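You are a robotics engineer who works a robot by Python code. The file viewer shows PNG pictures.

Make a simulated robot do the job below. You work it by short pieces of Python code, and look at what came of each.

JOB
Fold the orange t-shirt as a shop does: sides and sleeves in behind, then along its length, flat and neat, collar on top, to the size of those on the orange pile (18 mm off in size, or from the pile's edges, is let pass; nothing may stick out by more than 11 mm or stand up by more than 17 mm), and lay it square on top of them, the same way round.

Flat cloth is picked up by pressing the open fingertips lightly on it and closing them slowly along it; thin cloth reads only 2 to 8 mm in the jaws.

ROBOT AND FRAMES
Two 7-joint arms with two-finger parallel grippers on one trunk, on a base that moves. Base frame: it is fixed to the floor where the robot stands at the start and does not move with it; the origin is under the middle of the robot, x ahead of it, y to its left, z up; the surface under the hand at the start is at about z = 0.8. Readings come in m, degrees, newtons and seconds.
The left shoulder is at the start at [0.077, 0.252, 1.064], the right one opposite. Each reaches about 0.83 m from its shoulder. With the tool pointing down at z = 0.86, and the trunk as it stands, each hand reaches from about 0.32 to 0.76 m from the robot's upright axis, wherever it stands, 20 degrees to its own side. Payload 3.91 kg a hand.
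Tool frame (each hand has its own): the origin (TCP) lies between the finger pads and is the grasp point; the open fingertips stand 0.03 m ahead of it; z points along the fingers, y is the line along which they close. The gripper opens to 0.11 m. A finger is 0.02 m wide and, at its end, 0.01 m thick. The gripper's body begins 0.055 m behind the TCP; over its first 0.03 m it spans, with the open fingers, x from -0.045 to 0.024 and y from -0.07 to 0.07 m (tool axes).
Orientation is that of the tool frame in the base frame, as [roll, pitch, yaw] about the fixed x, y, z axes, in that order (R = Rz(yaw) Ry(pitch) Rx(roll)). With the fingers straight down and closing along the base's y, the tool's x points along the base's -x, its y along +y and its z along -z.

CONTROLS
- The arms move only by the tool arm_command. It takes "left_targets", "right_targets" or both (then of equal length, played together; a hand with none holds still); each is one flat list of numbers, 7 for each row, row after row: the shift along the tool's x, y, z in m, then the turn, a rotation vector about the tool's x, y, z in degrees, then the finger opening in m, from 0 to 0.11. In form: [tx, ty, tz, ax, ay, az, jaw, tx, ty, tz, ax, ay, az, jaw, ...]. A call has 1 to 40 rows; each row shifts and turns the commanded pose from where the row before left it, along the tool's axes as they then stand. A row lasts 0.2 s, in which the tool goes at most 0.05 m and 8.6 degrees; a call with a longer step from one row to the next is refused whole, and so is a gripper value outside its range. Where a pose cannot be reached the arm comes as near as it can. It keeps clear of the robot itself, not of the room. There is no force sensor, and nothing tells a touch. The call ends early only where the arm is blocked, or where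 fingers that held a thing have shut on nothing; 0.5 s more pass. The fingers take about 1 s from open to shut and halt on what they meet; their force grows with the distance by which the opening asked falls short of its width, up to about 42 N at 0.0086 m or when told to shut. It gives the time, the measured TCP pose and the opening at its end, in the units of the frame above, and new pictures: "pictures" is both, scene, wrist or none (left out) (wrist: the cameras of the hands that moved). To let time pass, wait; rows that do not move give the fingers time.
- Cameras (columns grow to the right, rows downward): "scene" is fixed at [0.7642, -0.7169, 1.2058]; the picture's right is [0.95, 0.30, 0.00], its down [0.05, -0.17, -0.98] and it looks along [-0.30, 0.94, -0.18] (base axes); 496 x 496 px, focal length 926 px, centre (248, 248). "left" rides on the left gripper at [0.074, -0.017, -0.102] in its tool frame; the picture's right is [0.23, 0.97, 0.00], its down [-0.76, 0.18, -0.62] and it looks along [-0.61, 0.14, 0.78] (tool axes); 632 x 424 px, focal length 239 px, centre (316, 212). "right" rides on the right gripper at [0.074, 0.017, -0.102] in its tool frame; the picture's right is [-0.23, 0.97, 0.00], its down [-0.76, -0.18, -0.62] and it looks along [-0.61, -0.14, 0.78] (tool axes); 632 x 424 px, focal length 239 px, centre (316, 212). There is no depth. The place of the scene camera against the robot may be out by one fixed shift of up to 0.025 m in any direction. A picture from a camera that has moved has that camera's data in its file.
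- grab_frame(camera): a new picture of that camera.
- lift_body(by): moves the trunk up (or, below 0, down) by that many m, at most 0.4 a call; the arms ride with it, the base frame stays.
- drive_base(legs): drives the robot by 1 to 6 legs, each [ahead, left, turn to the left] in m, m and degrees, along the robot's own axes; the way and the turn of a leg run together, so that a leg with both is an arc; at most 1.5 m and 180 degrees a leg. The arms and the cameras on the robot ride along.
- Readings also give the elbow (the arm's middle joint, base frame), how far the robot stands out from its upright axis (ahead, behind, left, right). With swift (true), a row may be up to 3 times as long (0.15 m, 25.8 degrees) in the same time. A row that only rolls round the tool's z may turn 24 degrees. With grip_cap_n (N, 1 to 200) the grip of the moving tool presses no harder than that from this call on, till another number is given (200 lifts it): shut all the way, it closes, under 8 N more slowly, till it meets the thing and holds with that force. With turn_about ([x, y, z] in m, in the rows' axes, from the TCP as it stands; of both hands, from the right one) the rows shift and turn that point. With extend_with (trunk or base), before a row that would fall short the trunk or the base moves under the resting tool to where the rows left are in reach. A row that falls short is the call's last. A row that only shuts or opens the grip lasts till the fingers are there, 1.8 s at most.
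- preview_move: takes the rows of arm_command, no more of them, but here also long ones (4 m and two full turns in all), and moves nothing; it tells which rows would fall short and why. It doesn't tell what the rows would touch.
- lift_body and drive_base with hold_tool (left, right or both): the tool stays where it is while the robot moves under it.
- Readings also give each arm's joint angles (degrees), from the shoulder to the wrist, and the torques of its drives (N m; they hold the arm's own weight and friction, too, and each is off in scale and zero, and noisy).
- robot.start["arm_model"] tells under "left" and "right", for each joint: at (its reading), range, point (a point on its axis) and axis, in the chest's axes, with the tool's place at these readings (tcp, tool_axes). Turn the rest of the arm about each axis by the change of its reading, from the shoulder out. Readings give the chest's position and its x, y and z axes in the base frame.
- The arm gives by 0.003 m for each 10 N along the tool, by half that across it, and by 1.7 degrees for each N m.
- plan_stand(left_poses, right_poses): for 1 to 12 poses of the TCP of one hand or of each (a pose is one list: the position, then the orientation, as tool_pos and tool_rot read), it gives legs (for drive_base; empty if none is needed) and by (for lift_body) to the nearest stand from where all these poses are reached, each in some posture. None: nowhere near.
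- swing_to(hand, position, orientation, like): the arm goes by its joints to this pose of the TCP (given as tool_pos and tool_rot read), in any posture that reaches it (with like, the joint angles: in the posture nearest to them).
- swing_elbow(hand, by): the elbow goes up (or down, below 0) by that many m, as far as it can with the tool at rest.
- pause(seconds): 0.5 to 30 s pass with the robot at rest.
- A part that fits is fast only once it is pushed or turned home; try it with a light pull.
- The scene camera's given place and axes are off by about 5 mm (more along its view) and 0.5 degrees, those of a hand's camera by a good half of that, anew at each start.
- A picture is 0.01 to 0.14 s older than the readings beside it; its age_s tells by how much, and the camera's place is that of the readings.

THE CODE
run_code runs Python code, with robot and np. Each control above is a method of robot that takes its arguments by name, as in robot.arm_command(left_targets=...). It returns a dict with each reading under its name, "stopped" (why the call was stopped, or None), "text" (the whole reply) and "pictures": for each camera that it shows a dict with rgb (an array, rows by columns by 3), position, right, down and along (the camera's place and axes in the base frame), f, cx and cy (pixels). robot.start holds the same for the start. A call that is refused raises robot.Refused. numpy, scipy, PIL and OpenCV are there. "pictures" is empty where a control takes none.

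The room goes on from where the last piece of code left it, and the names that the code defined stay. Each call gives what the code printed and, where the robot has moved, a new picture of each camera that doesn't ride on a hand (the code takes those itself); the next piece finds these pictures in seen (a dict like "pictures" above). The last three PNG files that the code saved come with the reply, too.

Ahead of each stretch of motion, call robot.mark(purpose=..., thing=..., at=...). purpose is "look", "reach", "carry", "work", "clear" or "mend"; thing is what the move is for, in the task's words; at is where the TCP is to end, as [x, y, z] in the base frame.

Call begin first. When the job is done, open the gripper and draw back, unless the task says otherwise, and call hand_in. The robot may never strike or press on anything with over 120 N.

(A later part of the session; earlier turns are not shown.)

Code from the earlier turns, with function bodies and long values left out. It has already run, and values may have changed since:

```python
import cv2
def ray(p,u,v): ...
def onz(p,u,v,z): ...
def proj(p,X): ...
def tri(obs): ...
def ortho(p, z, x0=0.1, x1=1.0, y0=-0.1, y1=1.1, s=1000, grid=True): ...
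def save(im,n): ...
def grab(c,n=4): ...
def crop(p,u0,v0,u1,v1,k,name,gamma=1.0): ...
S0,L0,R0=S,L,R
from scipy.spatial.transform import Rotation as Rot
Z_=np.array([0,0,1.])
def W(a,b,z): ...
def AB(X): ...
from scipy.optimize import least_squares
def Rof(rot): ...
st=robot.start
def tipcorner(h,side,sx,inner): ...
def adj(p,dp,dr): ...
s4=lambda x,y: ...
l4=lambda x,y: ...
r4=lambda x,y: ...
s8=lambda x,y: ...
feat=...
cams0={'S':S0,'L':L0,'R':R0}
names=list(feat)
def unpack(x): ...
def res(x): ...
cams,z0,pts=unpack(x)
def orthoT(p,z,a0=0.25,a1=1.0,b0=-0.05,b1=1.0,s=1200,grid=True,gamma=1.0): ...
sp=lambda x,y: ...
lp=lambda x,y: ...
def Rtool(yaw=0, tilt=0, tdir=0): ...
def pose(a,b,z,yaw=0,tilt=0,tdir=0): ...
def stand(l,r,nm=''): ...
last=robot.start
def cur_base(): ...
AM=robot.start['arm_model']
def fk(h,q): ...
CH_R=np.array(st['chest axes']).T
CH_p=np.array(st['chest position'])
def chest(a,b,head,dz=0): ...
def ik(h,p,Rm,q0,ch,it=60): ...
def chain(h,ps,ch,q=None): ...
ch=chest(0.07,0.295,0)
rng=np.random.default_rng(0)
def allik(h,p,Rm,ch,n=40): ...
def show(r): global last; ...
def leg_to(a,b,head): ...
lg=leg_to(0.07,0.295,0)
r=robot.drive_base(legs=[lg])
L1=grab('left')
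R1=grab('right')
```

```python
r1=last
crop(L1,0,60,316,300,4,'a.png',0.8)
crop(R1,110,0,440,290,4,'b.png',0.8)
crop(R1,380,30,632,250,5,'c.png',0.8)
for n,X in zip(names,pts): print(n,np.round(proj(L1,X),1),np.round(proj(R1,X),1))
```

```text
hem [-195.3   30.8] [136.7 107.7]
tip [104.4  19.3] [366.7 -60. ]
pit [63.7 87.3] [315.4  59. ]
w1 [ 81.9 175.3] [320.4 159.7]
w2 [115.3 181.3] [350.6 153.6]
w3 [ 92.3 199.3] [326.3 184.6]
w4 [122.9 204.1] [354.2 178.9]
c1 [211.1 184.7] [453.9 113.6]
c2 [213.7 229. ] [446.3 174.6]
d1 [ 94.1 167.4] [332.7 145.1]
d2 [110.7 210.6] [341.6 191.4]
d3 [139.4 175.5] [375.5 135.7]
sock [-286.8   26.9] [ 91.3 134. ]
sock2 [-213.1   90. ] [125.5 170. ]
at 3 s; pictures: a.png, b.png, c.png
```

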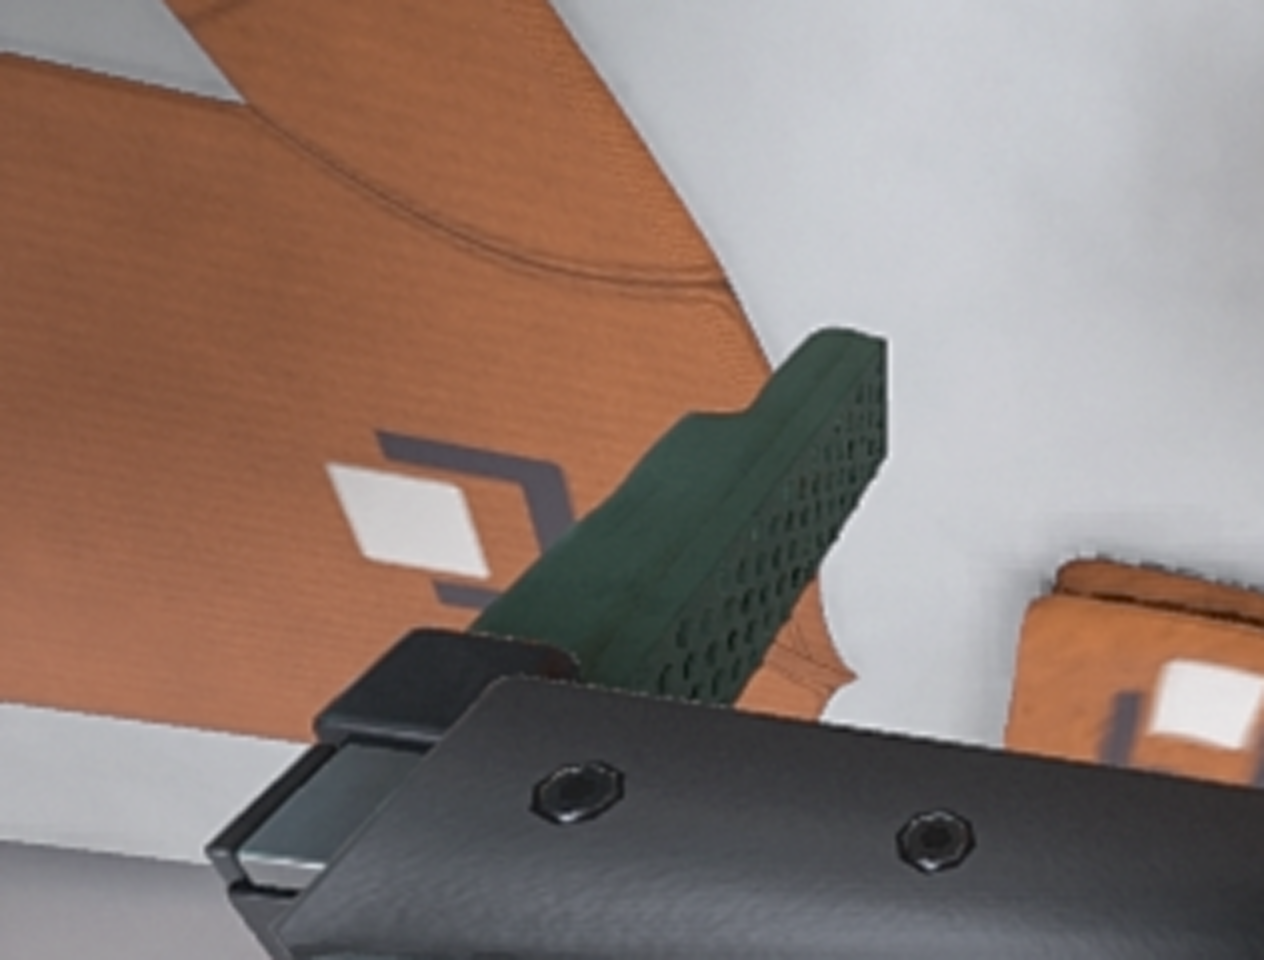

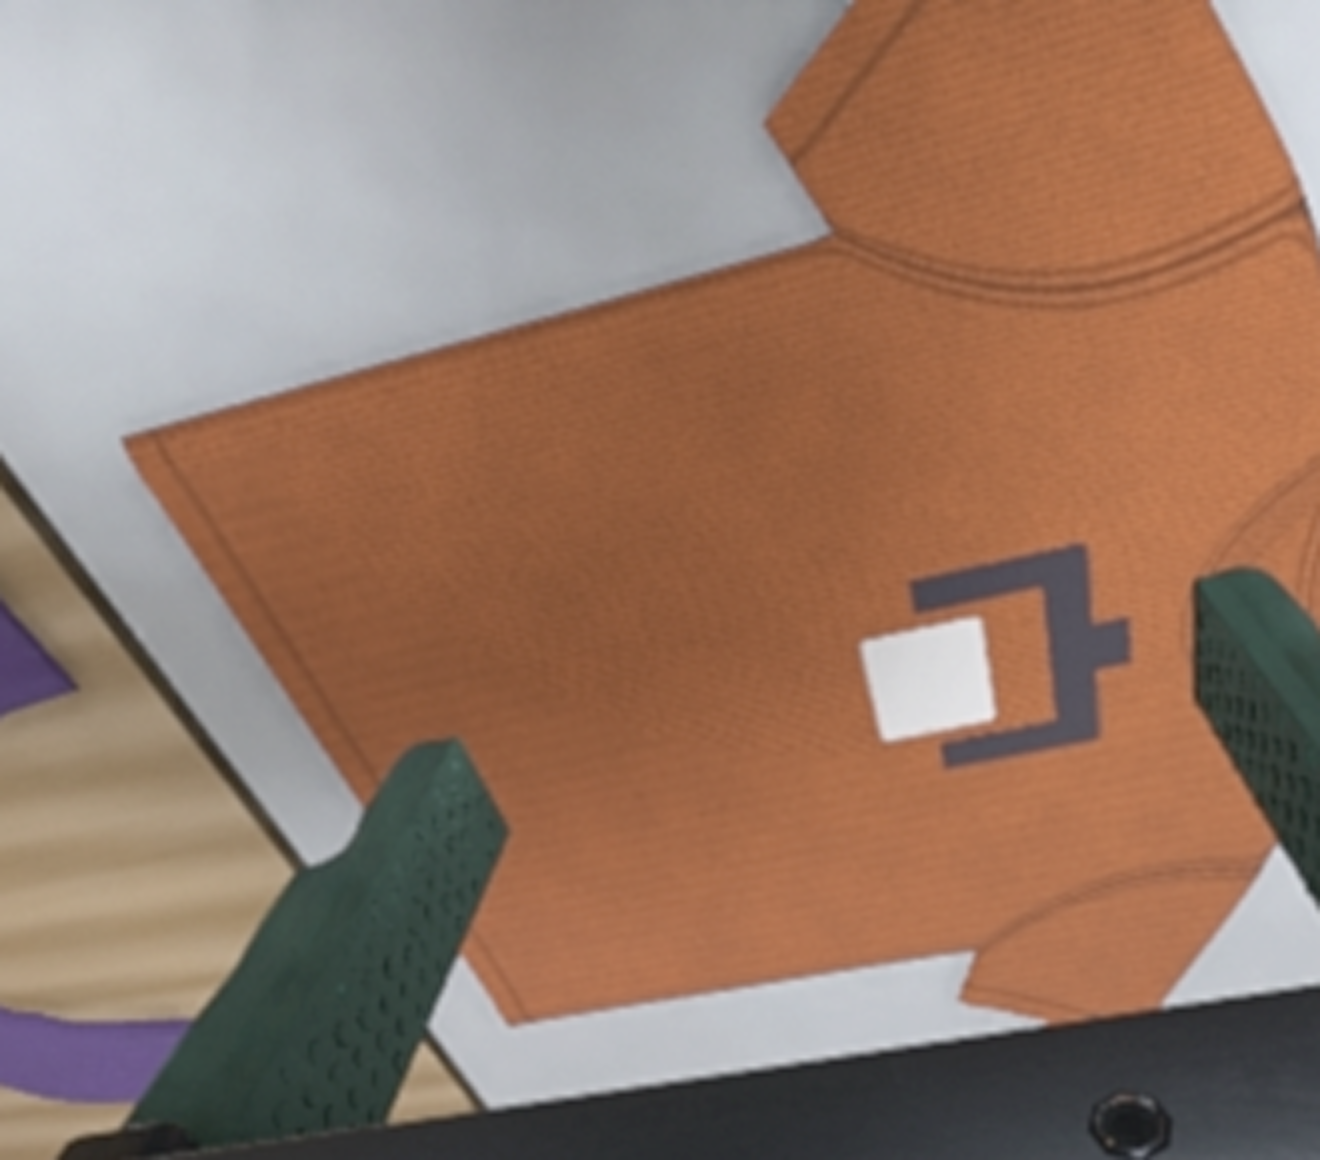

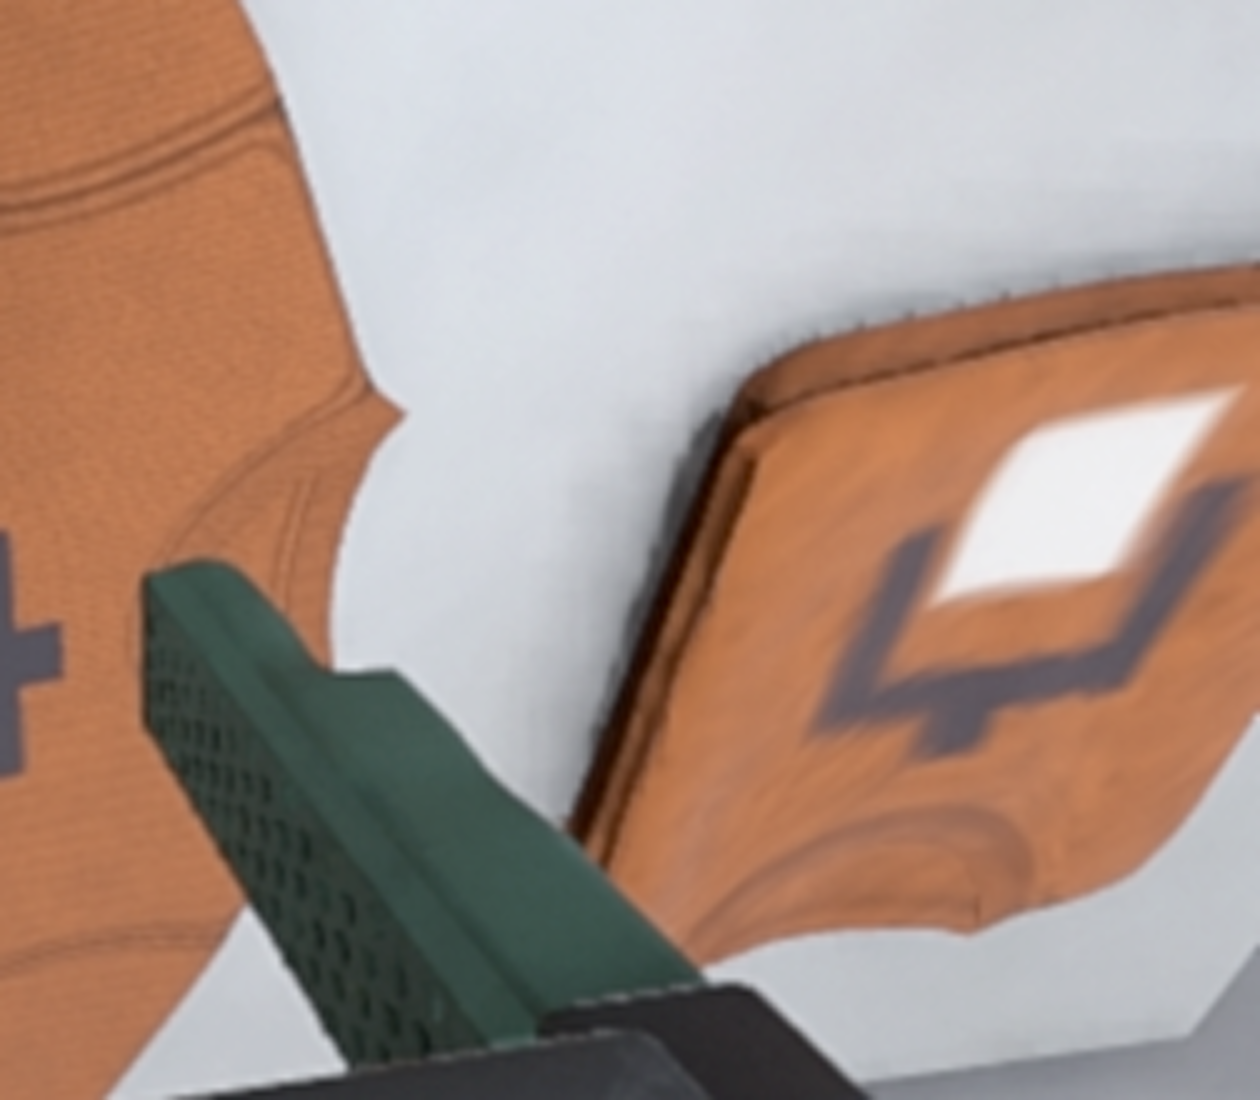

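```python
l1=lambda x,y:(x/4,60+y/4); rb=lambda x,y:(110+x/4,y/4); rc=lambda x,y:(380+x/5,30+y/5)
for n,uv in dict(pit=l1(248,106),w1=l1(326,462),w2=l1(460,487),w3=l1(364,557),w4=l1(491,579),d1=l1(375,430),d2=l1(441,604),d3=l1(558,464),c2=l1(859,677)).items(): feat[n]['L1']=uv
for n,uv in dict(hem=rb(122,438),pit=rb(834,233),w1=rb(860,641),w2=rb(981,616),w3=rb(886,743),w4=rb(996,720),d1=rb(910,581),d2=rb(947,769),d3=rb(1085,544),c1=rc(407,413),sock2=rb(79,688)).items(): feat[n]['R1']=uv
cams0.update(L1=L1,R1=R1)
def camR(p): return np.stack([p['right'],p['down'],p['along']],1)
def adjc(p,e): M=camR(p); return adj(p,M@e[:3],M@e[3:6])
def unpack(x):
    c={'S':adj(S0,x[0:3],x[3:6]),'L':adjc(L0,x[6:12]),'R':adjc(R0,x[12:18])}
    for k,p,e in(('L1',L1,x[6:12]),('R1',R1,x[12:18])):
        q=adjc(p,e);rz=np.array([0,0,x[21]]);ctr=W(.07,.3,0)
        c[k]=adj(q,np.r_[x[19:21],0]+np.cross(rz,q['position']-ctr),rz)
    return c,x[18],x[22:].reshape(-1,3)
res0=res
def res(x): return np.r_[res0(x),x[19:21]/0.002,x[21]/0.002]
x0=np.r_[np.zeros(18),0.806,0,0,0,pts.ravel()]
o=least_squares(res,x0);x=o.x;cov=np.linalg.inv(o.jac.T@o.jac)
print(o.cost,np.round(x[:18].reshape(3,6),4),x[18:22],np.sqrt(cov[18,18]))
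cams,z0,pts=unpack(x)
for n,X in zip(names,pts): print(n,np.round(AB(X),4),[np.round(proj(cams[c],X)-uv,1).tolist() for c,uv in feat[n].items()])
CAL={'scene':x[0:6].copy(),'left':x[6:12].copy(),'right':x[12:18].copy()}
def G(c,n=4):
    p=grab(c,n); return adj(p,CAL[c][:3],CAL[c][3:]) if c=='scene' else adjc(p,CAL[c])
ch=chest(0.069,0.298,0)
qt,e,er,el=ik('left',W(.53,.55,.96),Rtool(-90),[135,50,-100,115,100,-85,-20],ch);print(qt,e,el)
q0=np.array(last['left_joint angles'])
for t in np.linspace(0,1,9):
    p,Rm,ax,pt=fk('left',q0+(qt-q0)*t);print(np.round(AB(ch[1]@p+ch[0]),3),np.round(AB((ch[1]@Rm)[:,2]),2),np.round(AB(ch[1]@pt[3]+ch[0]),2))
save(orthoT(cams['L1'],0.828,0.55,0.9,0.58,0.93,3000,gamma=.8),'a.png')
```

```text
13.498032737836274 [[-0.0141 -0.0124  0.0025  0.0081  0.0035  0.0097]
 [ 0.001  -0.0007 -0.0006 -0.0008  0.0086 -0.0022]
 [-0.001  -0.0014  0.0023  0.0016 -0.0071  0.0039]] [ 8.04861363e-01  1.57175551e-04 -4.65886531e-04 -9.31620926e-04] 0.002136945181106983
hem [0.4671 0.0659 0.8034] [[0.0, -0.1], [-0.0, -0.2], [-0.1, 0.0], [0.1, 0.1]]
tip [0.3674 0.4419 0.8039] [[0.0, -0.1], [-0.0, -0.0]]
pit [0.4656 0.3591 0.8036] [[-0.4, -0.2], [-0.5, 0.2], [0.0, -0.3], [0.6, 0.3]]
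w1 [0.621  0.3346 0.8048] [[-0.1, 0.1], [0.2, 0.1], [-0.1, -0.1], [-0.0, 0.1]]
w2 [0.6213 0.3901 0.805 ] [[0.2, -0.1], [-0.1, -0.2], [-0.0, -0.2], [0.1, 0.0]]
w3 [0.6764 0.3344 0.8049] [[0.0, -0.3], [-0.1, -0.2], [0.5, 0.4], [-0.8, -0.3]]
w4 [0.676  0.3902 0.805 ] [[0.1, 0.1], [-0.0, 0.3], [-0.1, -0.1], [0.1, -0.3]]
c1 [0.5894 0.5644 0.8046] [[0.1, -0.1], [0.1, -0.1], [-0.1, -0.0]]
c2 [0.7059 0.5654 0.8041] [[-0.2, 0.2], [0.1, 0.1], [-0.1, 0.3]]
d1 [0.5981 0.3617 0.8049] [[0.0, 0.0], [0.1, -0.2], [0.0, -0.0], [-0.1, 0.2]]
d2 [0.6992 0.3619 0.8049] [[-0.1, 0.1], [0.1, 0.2], [0.2, 0.1], [-0.3, -0.0]]
d3 [0.5982 0.4367 0.805 ] [[0.2, -0.2], [0.1, 0.0], [0.2, -0.1], [-0.3, -0.2]]
sock [ 0.4867 -0.0357  0.806 ] [[0.2, 0.2], [-0.3, 0.2], [0.2, -0.4]]
sock2 [ 0.5599 -0.0307  0.804 ] [[-0.1, 0.1], [0.4, 0.3], [-0.2, -0.1]]
[138.28510437  54.40777453 -94.30217853 115.29418118 102.24531974
 -93.98829013 -29.04051401] 1.4752290795525882e-16 [0.35578936 0.80326445 1.12230065]
[0.385 0.711 1.086] [-0.  0. -1.] [0.11 0.85 1.22]
[0.392 0.725 1.058] [ 0.02 -0.12 -0.99] [0.11 0.87 1.17]
[0.408 0.724 1.028] [ 0.03 -0.23 -0.97] [0.13 0.88 1.12]
[0.43  0.707 1.001] [ 0.02 -0.3  -0.95] [0.16 0.88 1.09]
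[0.454 0.678 0.981] [-0.   -0.34 -0.94] [0.2  0.88 1.06]
[0.478 0.641 0.968] [-0.03 -0.33 -0.94] [0.24 0.87 1.05]
[0.498 0.604 0.961] [-0.05 -0.26 -0.96] [0.29 0.85 1.06]
[0.515 0.572 0.958] [-0.04 -0.15 -0.99] [0.33 0.83 1.09]
[0.53 0.55 0.96] [-0.  0. -1.] [0.36 0.8  1.12]
at 3 s; pictures: a.png
```

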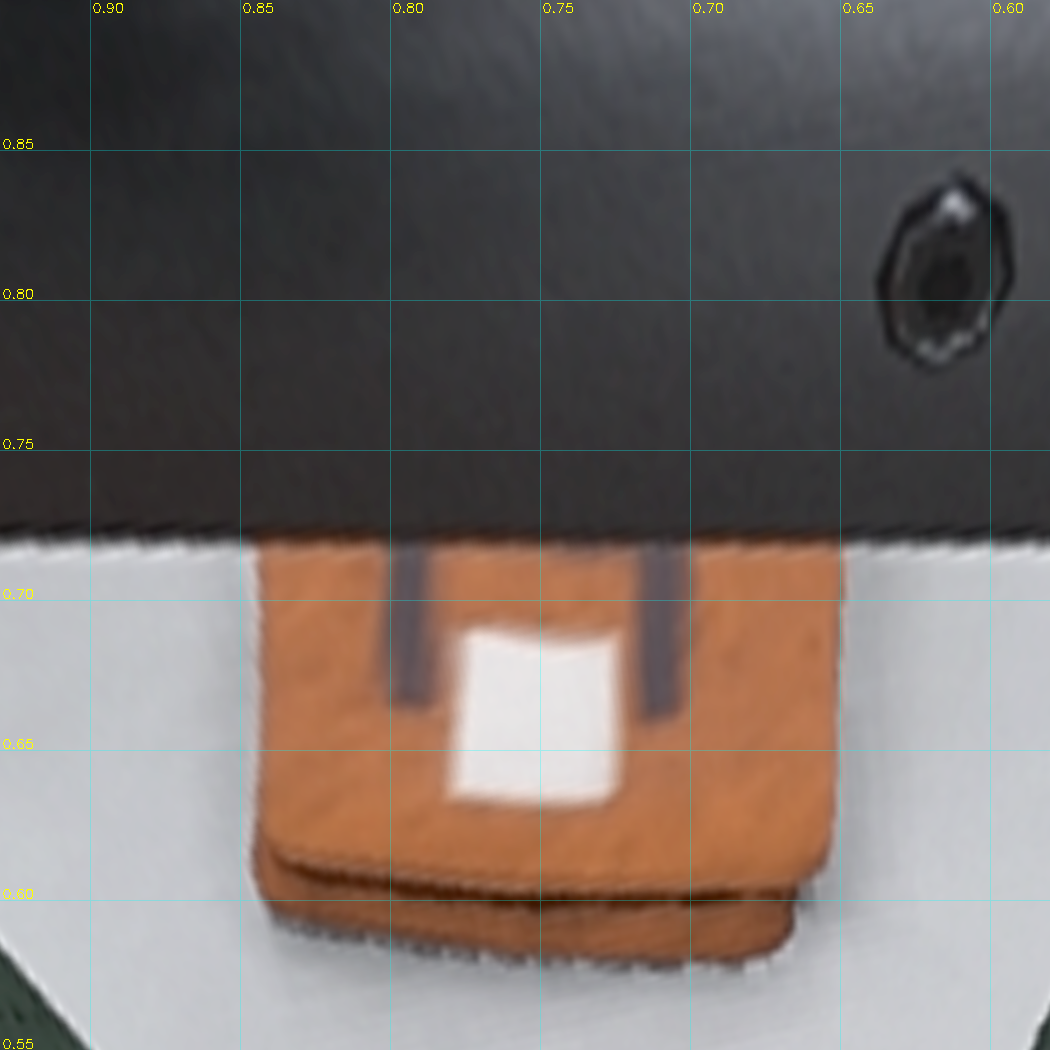

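```python
from scipy.interpolate import PchipInterpolator
CMD={}
def sync(h): CMD[h]=[np.array(last[h+'_tool_pos']),Rof(last[h+'_tool_rot']),last[h+'_finger_gap']]
def mkrows(h,seq):
    p,Rm,_=CMD[h];rows=[]
    for q,Q,j in seq:
        rows+=list(Rm.T@(q-p))+list(np.degrees(Rot.from_matrix(Rm.T@Q).as_rotvec()))+[j];p,Rm=q,Q
    return [float(v) for v in rows]
def path(h,wps):
    # wps: (rows, a,b,z, R, jaw); smooth curve through them
    p0,R0_,j0=CMD[h];T=np.r_[0,np.cumsum([w[0] for w in wps])]
    Pp=PchipInterpolator(T,np.array([p0]+[W(*w[1:4]) for w in wps]))
    Rs=[R0_]+[w[4] for w in wps];J=[j0]+[w[5] for w in wps];seq=[]
    for t in range(1,T[-1]+1):
        i=np.searchsorted(T,t)-1;f=(t-T[i])/(T[i+1]-T[i])
        Q=Rs[i]@Rot.from_rotvec(f*Rot.from_matrix(Rs[i].T@Rs[i+1]).as_rotvec()).as_matrix()
        seq.append((Pp(t),Q,float(J[i]+f*(J[i+1]-J[i]))))
    return seq
def play(seqs,preview=False,quiet=False,**kw):
    args={h+'_targets':mkrows(h,s) for h,s in seqs.items()}
    if preview:
        for h,v in args.items():
            m=np.array(v).reshape(-1,7);print(h,len(m),'max step',np.linalg.norm(m[:,:3],axis=1).max().round(3),np.linalg.norm(m[:,3:6],axis=1).max().round(1))
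        o=robot.preview_move(**args);print(o['text']);return o
    global last
    r=robot.arm_command(**args,**kw)
    if quiet: last=r
    else: show(r)
    for h,s in seqs.items():
        CMD[h]=list(s[-1])
        print(h,'meas-cmd mm',np.round(AB(np.array(r[h+'_tool_pos'])-s[-1][0])*1000,1),'rot',np.round(np.degrees(Rot.from_matrix(Rof(r[h+'_tool_rot'])@s[-1][1].T).as_rotvec()),1),'gap',r[h+'_finger_gap'])
    if r['stopped']: print('STOPPED',r['stopped'])
    return r
def go(left=None,right=None,**kw):
    return play({h:path(h,w) for h,w in(('left',left),('right',right)) if w},**kw)
def mark(purpose,a,b,z,thing='orange t-shirt'): robot.mark(purpose=purpose,thing=thing,at=[float(v) for v in W(a,b,z)])
mark('reach',.5485,.515,.83)
ps=pose(.535,.55,.96,-90)
r=robot.swing_to(hand='left',position=ps[:3],orientation=ps[3:],like=[138,54,-94,115,102,-94,-29]);show(r)
sync('left');sync('right')
Rm90=Rtool(-90)
wl=[(13,.5485,.518,.875,Rm90,.05)];wr=[(8,.535,.13,.98,Rtool(-58),.07),(5,.5485,.082,.875,Rm90,.05)]
go(wl,wr,preview=True)
```

```text
t 7.0 stopped None
left [0.5349 0.5509 0.9603] [180.0, 0.1, 110.0] gap 0.11 q [136.0, 54.0, -91.5, 114.5, 101.5, -95.3, -29.1] tq [14.67, -1.16, 7.74, -0.94, 0.12, -0.05, -0.04] el [0.36 0.8  1.12]
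right [0.4979 0.3504 1.1034] [-179.9, 0.4, -159.7] gap 0.11 q [151.9, 4.0, -85.5, 84.0, -61.3, 98.9, -96.8] tq [14.95, 2.87, 7.43, -2.65, -0.12, 0.26, 0.05] el [0.44 0.05 1.23]
base [0.069 0.299] 0.0 chest [0.13  0.3   1.075] [0.54, 0.31, 0.57, 0.32]
left_targets 13 max step 0.007 0.0
right_targets 13 max step 0.04 7.3
every row is in reach
at 7 s; pictures: scene
```

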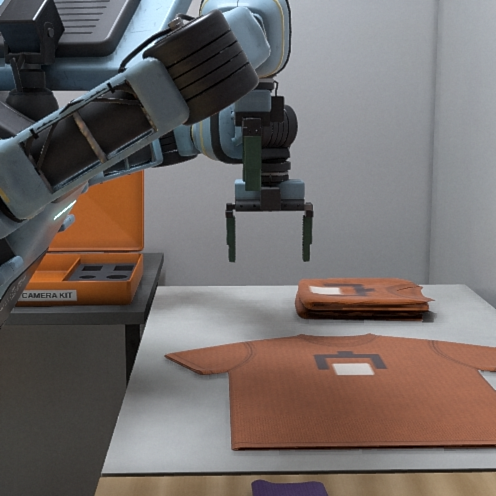

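```python
wl=[(13,.5485,.518,.86,Rm90,.05)];wr=[(8,.535,.13,.97,Rtool(-58),.07),(5,.5485,.082,.86,Rm90,.05)]
r=go(wl,wr)
def tips(h,r=None):
    r=r or last;Rm=Rof(r[h+'_tool_rot']);p=np.array(r[h+'_tool_pos']);g=r[h+'_finger_gap']/2
    return [np.array([p+Rm@np.array([sx*.01,s*(g+t),.03]) for sx,t in((1,0),(-1,0),(-1,.01),(1,.01))]) for s in(-1,1)]
def view(p,k=2,box=None,polys=(),gamma=.85):
    u0,v0,u1,v1=box or (0,0,p['rgb'].shape[1],p['rgb'].shape[0])
    im=cv2.resize((255*(p['rgb'][v0:v1,u0:u1]/255.)**gamma).astype(np.uint8),None,fx=k,fy=k,interpolation=cv2.INTER_CUBIC)
    for P_ in polys:
        cv2.polylines(im,[np.round((proj(p,P_)-[u0,v0])*k).astype(np.int32)],True,(0,255,255),1)
    return im
def foot(h,z=.804):
    o=[]
    for t in tips(h): t=t.copy();t[:,2]=z;o.append(t)
    return o
S,L,R=G('scene'),G('left'),G('right')
save(view(S,4,(150,250,496,480),tips('left')+tips('right')),'a.png')
save(view(L,2,None,tips('left')+foot('left')),'b.png');save(view(R,2,None,tips('right')+foot('right')),'c.png')
```

```text
t 10.1 stopped None
left [0.5479 0.5182 0.86  ] [179.8, 0.0, 110.1] gap 0.05 q [126.0, 48.6, -97.2, 113.5, 90.4, -84.9, -25.3] tq [16.46, -0.15, 7.61, 0.03, 0.08, -0.02, -0.07] el [0.39 0.78 1.08]
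right [0.5487 0.0816 0.8597] [-179.9, -0.1, 109.9] gap 0.05 q [137.7, 46.5, -112.0, 113.2, -84.1, 76.1, -26.0] tq [15.52, -1.71, 8.45, -0.28, -0.11, 0.29, -0.01] el [ 0.39 -0.17  1.12]
base [0.069 0.299] 0.0 chest [0.131 0.3   1.075] [0.54, 0.31, 0.55, 0.55]
left meas-cmd mm [-0.6  0.2  0. ] rot [ 0.1 -0.2  0.1] gap 0.05
right meas-cmd mm [ 0.2 -0.4 -0.3] rot [ 0.1  0.1 -0.1] gap 0.05
at 10 s; pictures: scene, a.png, b.png, c.png
```

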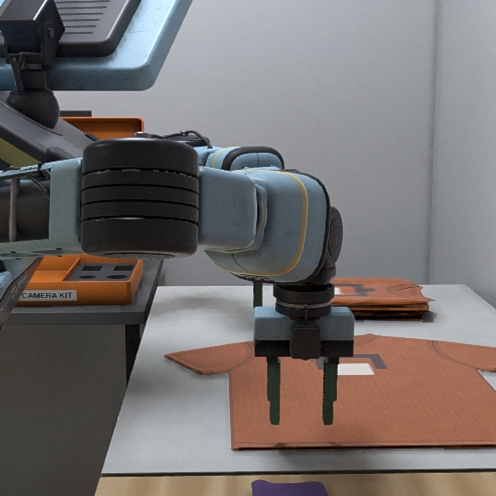

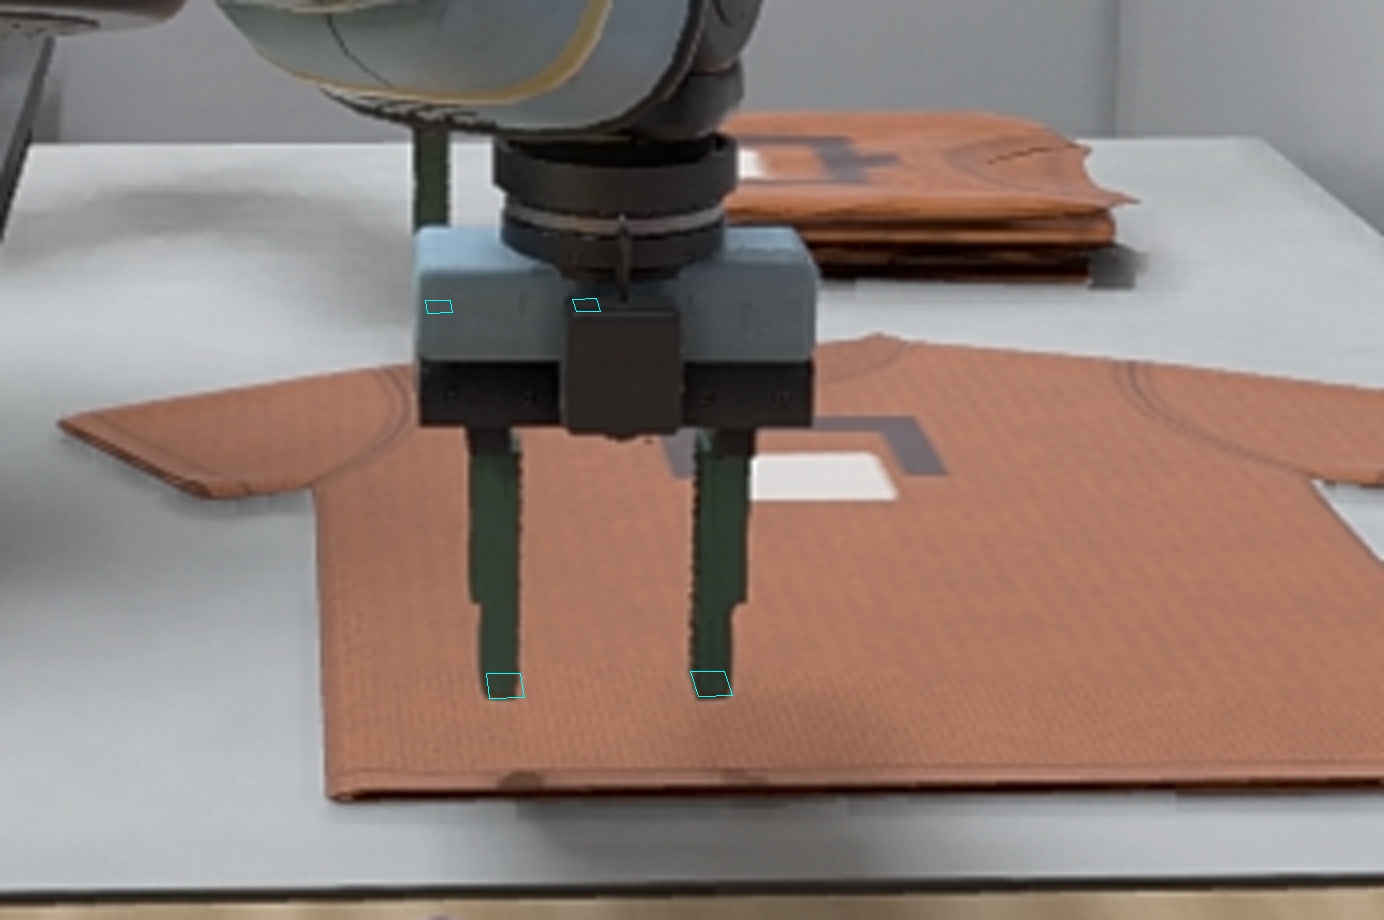

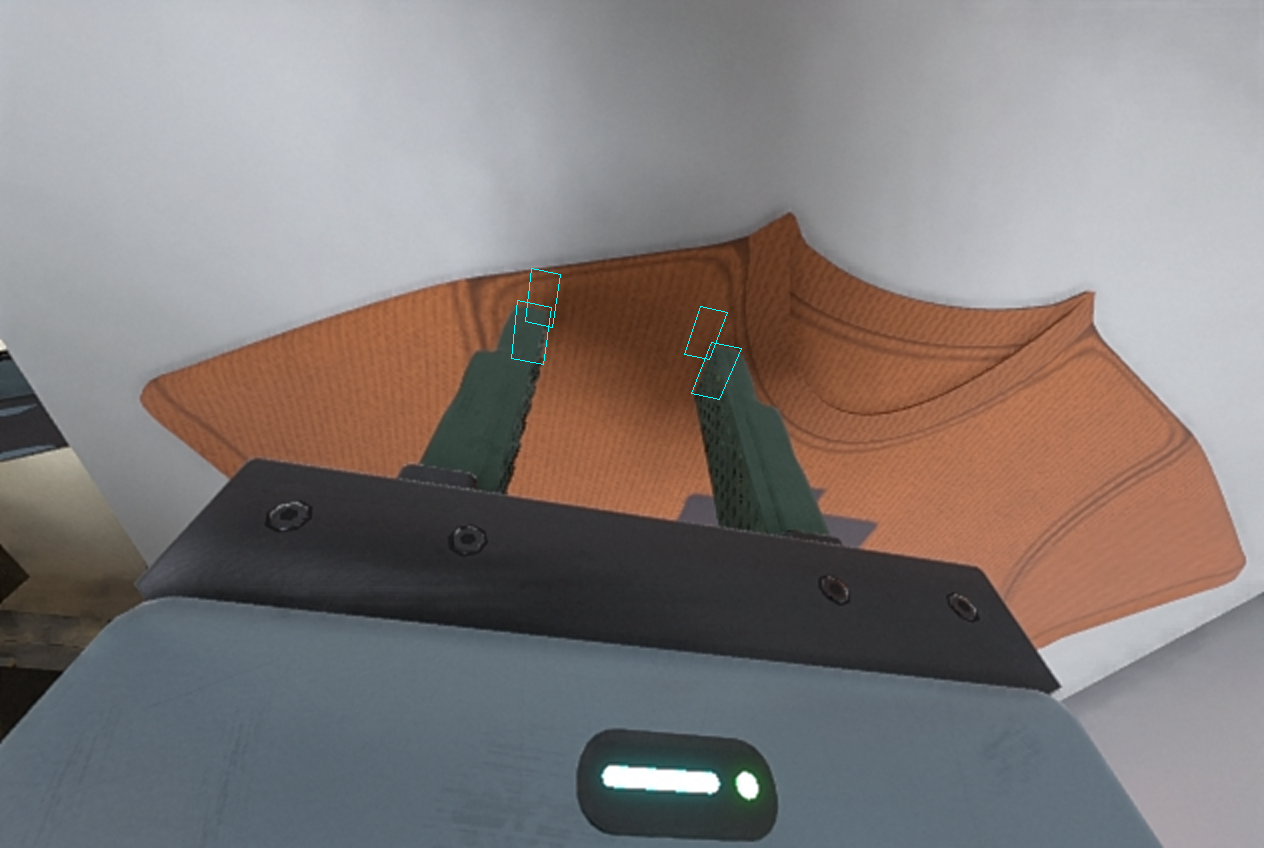

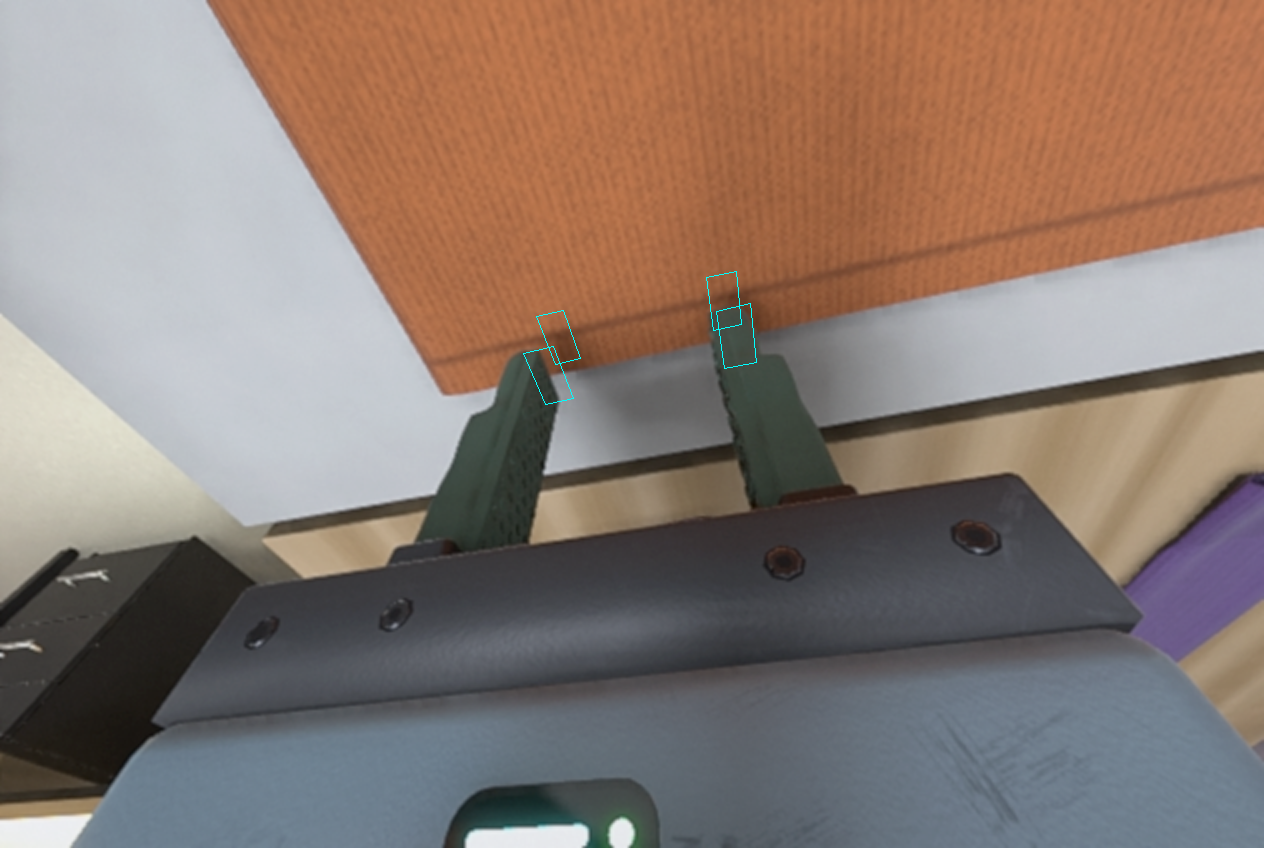

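```python
t0={h:np.array(last[h+'_joint torques']) for h in('left','right')}
def force(h,t0):
    q=last[h+'_joint angles'];xx,Rx,ax,pt=fk(h,q);cR=np.array(last['chest axes']).T
    J=np.cross(ax,xx-pt)@cR.T
    F=np.linalg.lstsq(J,-(np.array(last[h+'_joint torques'])-t0[h]),rcond=None)[0]
    return np.round(AB(F),1)
r=go([(3,.5485,.518,.838,Rm90,.05),(2,.5485,.518,.832,Rm90,.05)],[(3,.5485,.081,.838,Rm90,.05),(2,.5485,.081,.832,Rm90,.05)])
print(force('left',t0),force('right',t0))
def look(sbox=(150,250,496,480),k=4):
    global S,L,R
    S,L,R=G('scene'),G('left'),G('right')
    save(view(S,k,sbox),'a.png');save(view(L,2),'b.png');save(view(R,2),'c.png')
look()
```

```text
t 11.6 stopped None
left [0.5476 0.5178 0.8335] [179.7, 0.0, 110.1] gap 0.05 q [124.6, 48.2, -100.0, 113.1, 88.0, -81.7, -25.0] tq [14.42, -0.47, 6.39, 0.2, 0.07, 0.02, -0.08] el [0.39 0.78 1.07]
right [0.5487 0.0809 0.8333] [179.9, -0.2, 110.1] gap 0.05 q [134.9, 46.4, -113.0, 112.9, -87.2, 73.9, -25.6] tq [14.14, -1.9, 7.22, 0.23, 0.02, 0.31, 0.09] el [ 0.39 -0.17  1.11]
base [0.069 0.299] 0.0 chest [0.13  0.3   1.074] [0.53, 0.31, 0.55, 0.55]
left meas-cmd mm [-0.9 -0.2  1.5] rot [ 0.1 -0.3  0.1] gap 0.05
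right meas-cmd mm [ 0.2 -0.1  1.3] rot [ 0.2 -0.   0.1] gap 0.05
[0.1 0.8 4.7] [ 1.1 -0.2  3.1]
at 12 s; pictures: scene, a.png, b.png, c.png
```

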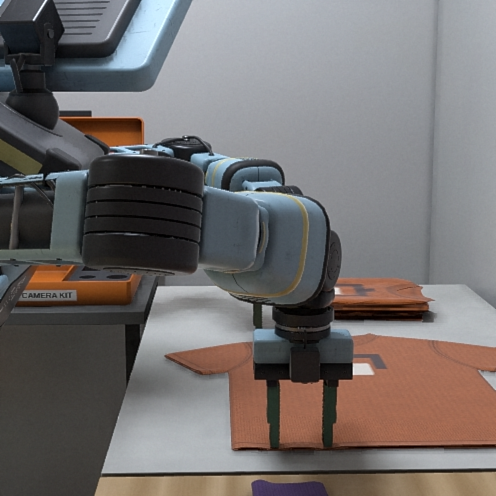

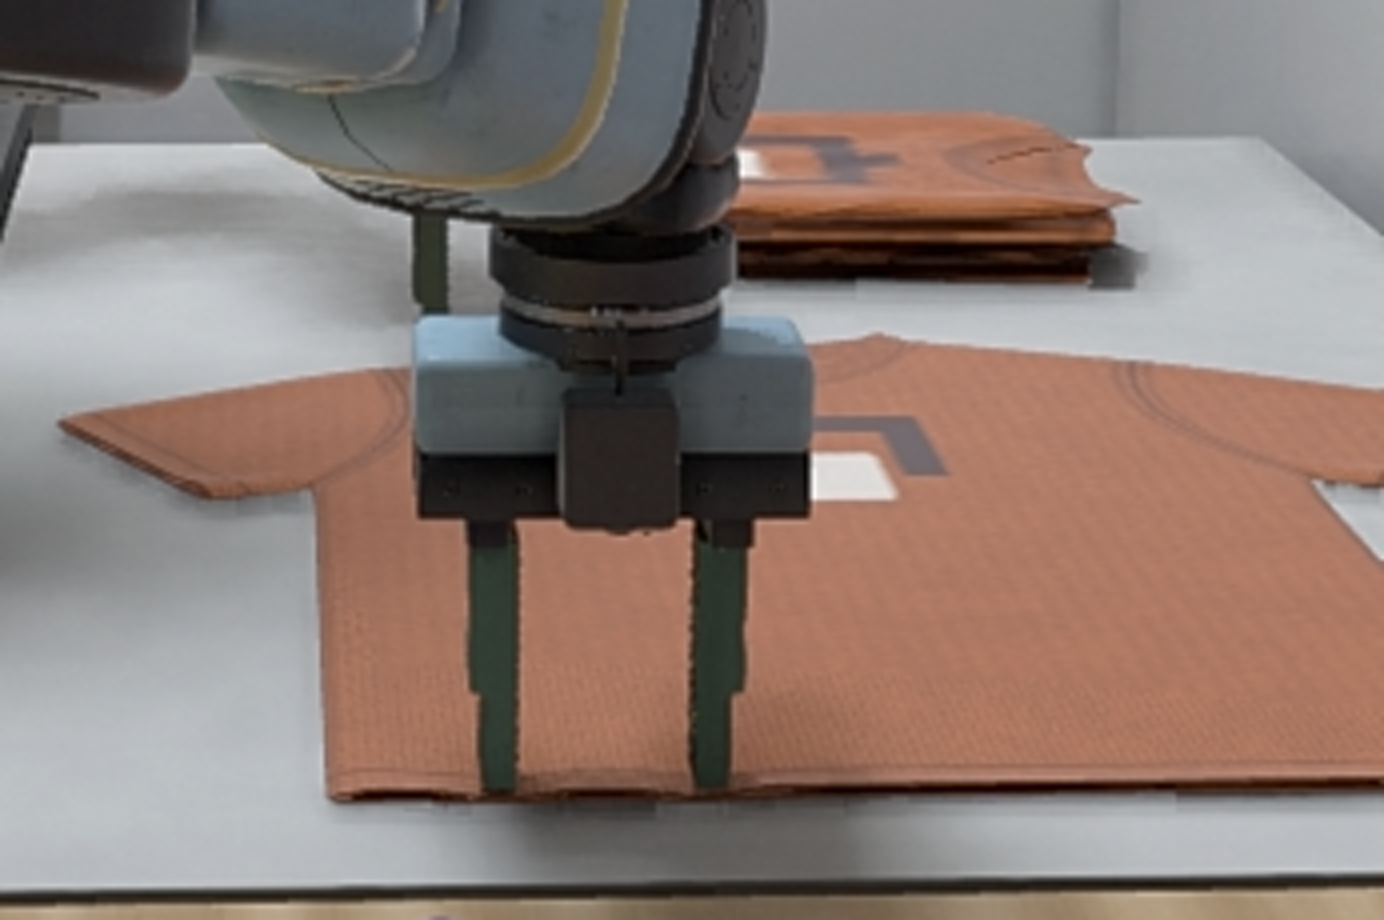

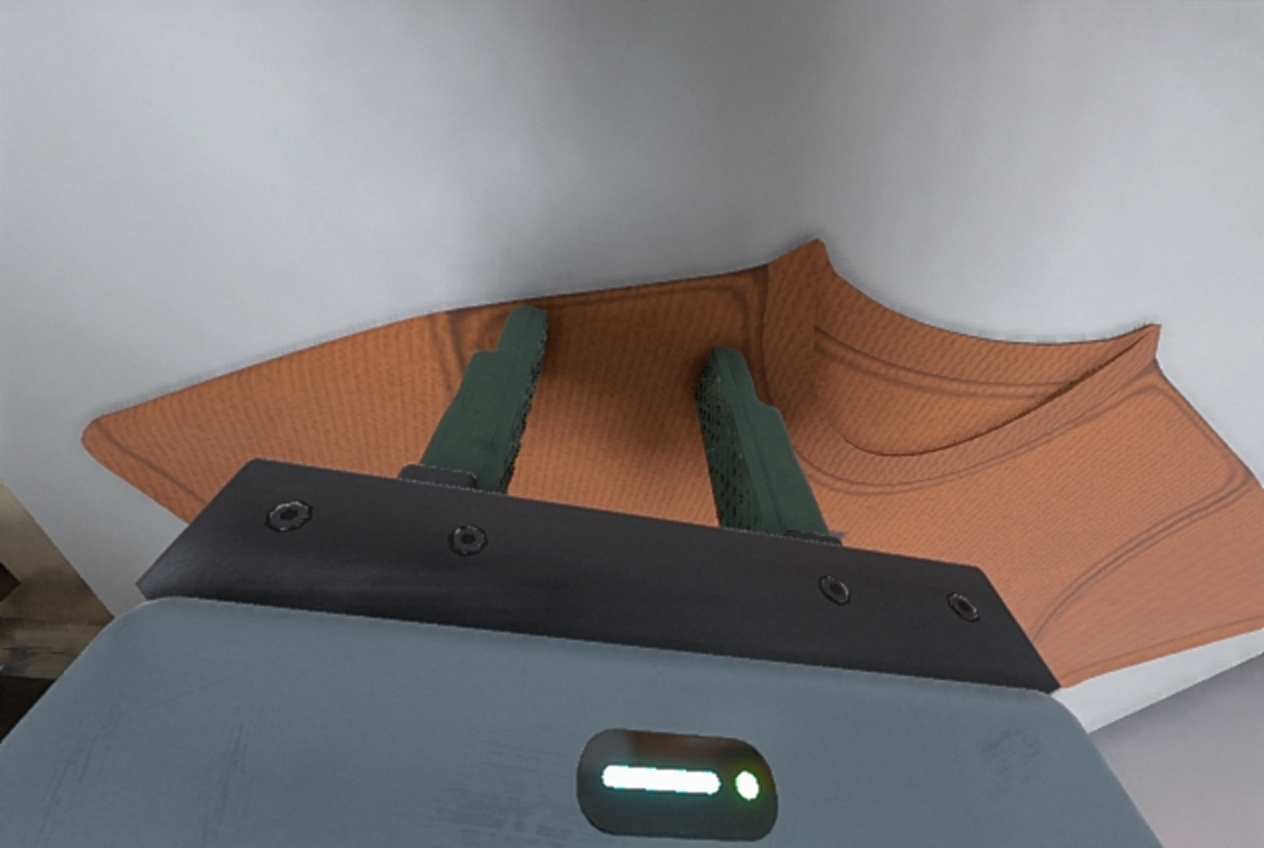

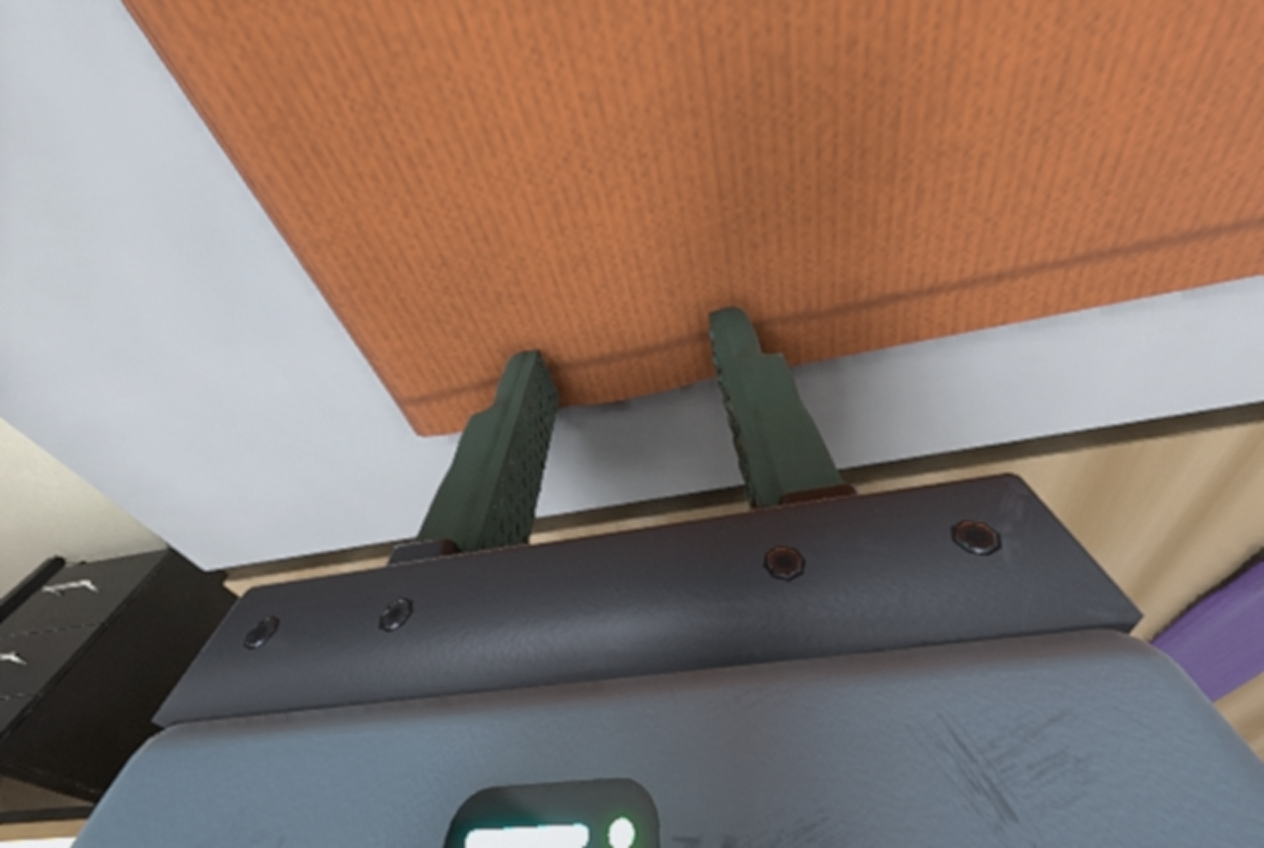

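```python
def jaws(vals,hands=('left','right'),**kw):
    return play({h:[(CMD[h][0],CMD[h][1],float(v)) for v in vals] for h in hands},**kw)
r=jaws([.044,.038,.032,.026,.02,.014,0.0])
print(force('left',t0),force('right',t0))
look((220,380,400,480),7)
```

```text
t 19.2 stopped None
left [0.5479 0.5172 0.8339] [179.8, -0.3, 110.0] gap 0.0047 q [124.6, 47.9, -99.9, 112.9, 88.0, -82.1, -25.0] tq [14.37, -0.15, 6.14, 0.33, 0.06, 0.02, -0.07] el [0.39 0.78 1.07]
right [0.5485 0.0813 0.8334] [-180.0, -0.1, 110.1] gap 0.0063 q [134.8, 46.3, -112.9, 112.9, -87.1, 74.0, -25.6] tq [13.63, -1.6, 7.1, -0.48, -0.29, 0.25, 0.05] el [ 0.39 -0.17  1.11]
base [0.069 0.299] 0.0 chest [0.13  0.3   1.073] [0.54, 0.31, 0.55, 0.55]
left meas-cmd mm [-0.6 -0.8  1.9] rot [ 0.4 -0.1 -0. ] gap 0.0047
right meas-cmd mm [-0.   0.3  1.4] rot [0.1 0.  0.1] gap 0.0063
[0.6 0.2 4.6] [-0.9  0.2  5. ]
at 19 s; pictures: scene, a.png, b.png, c.png
```

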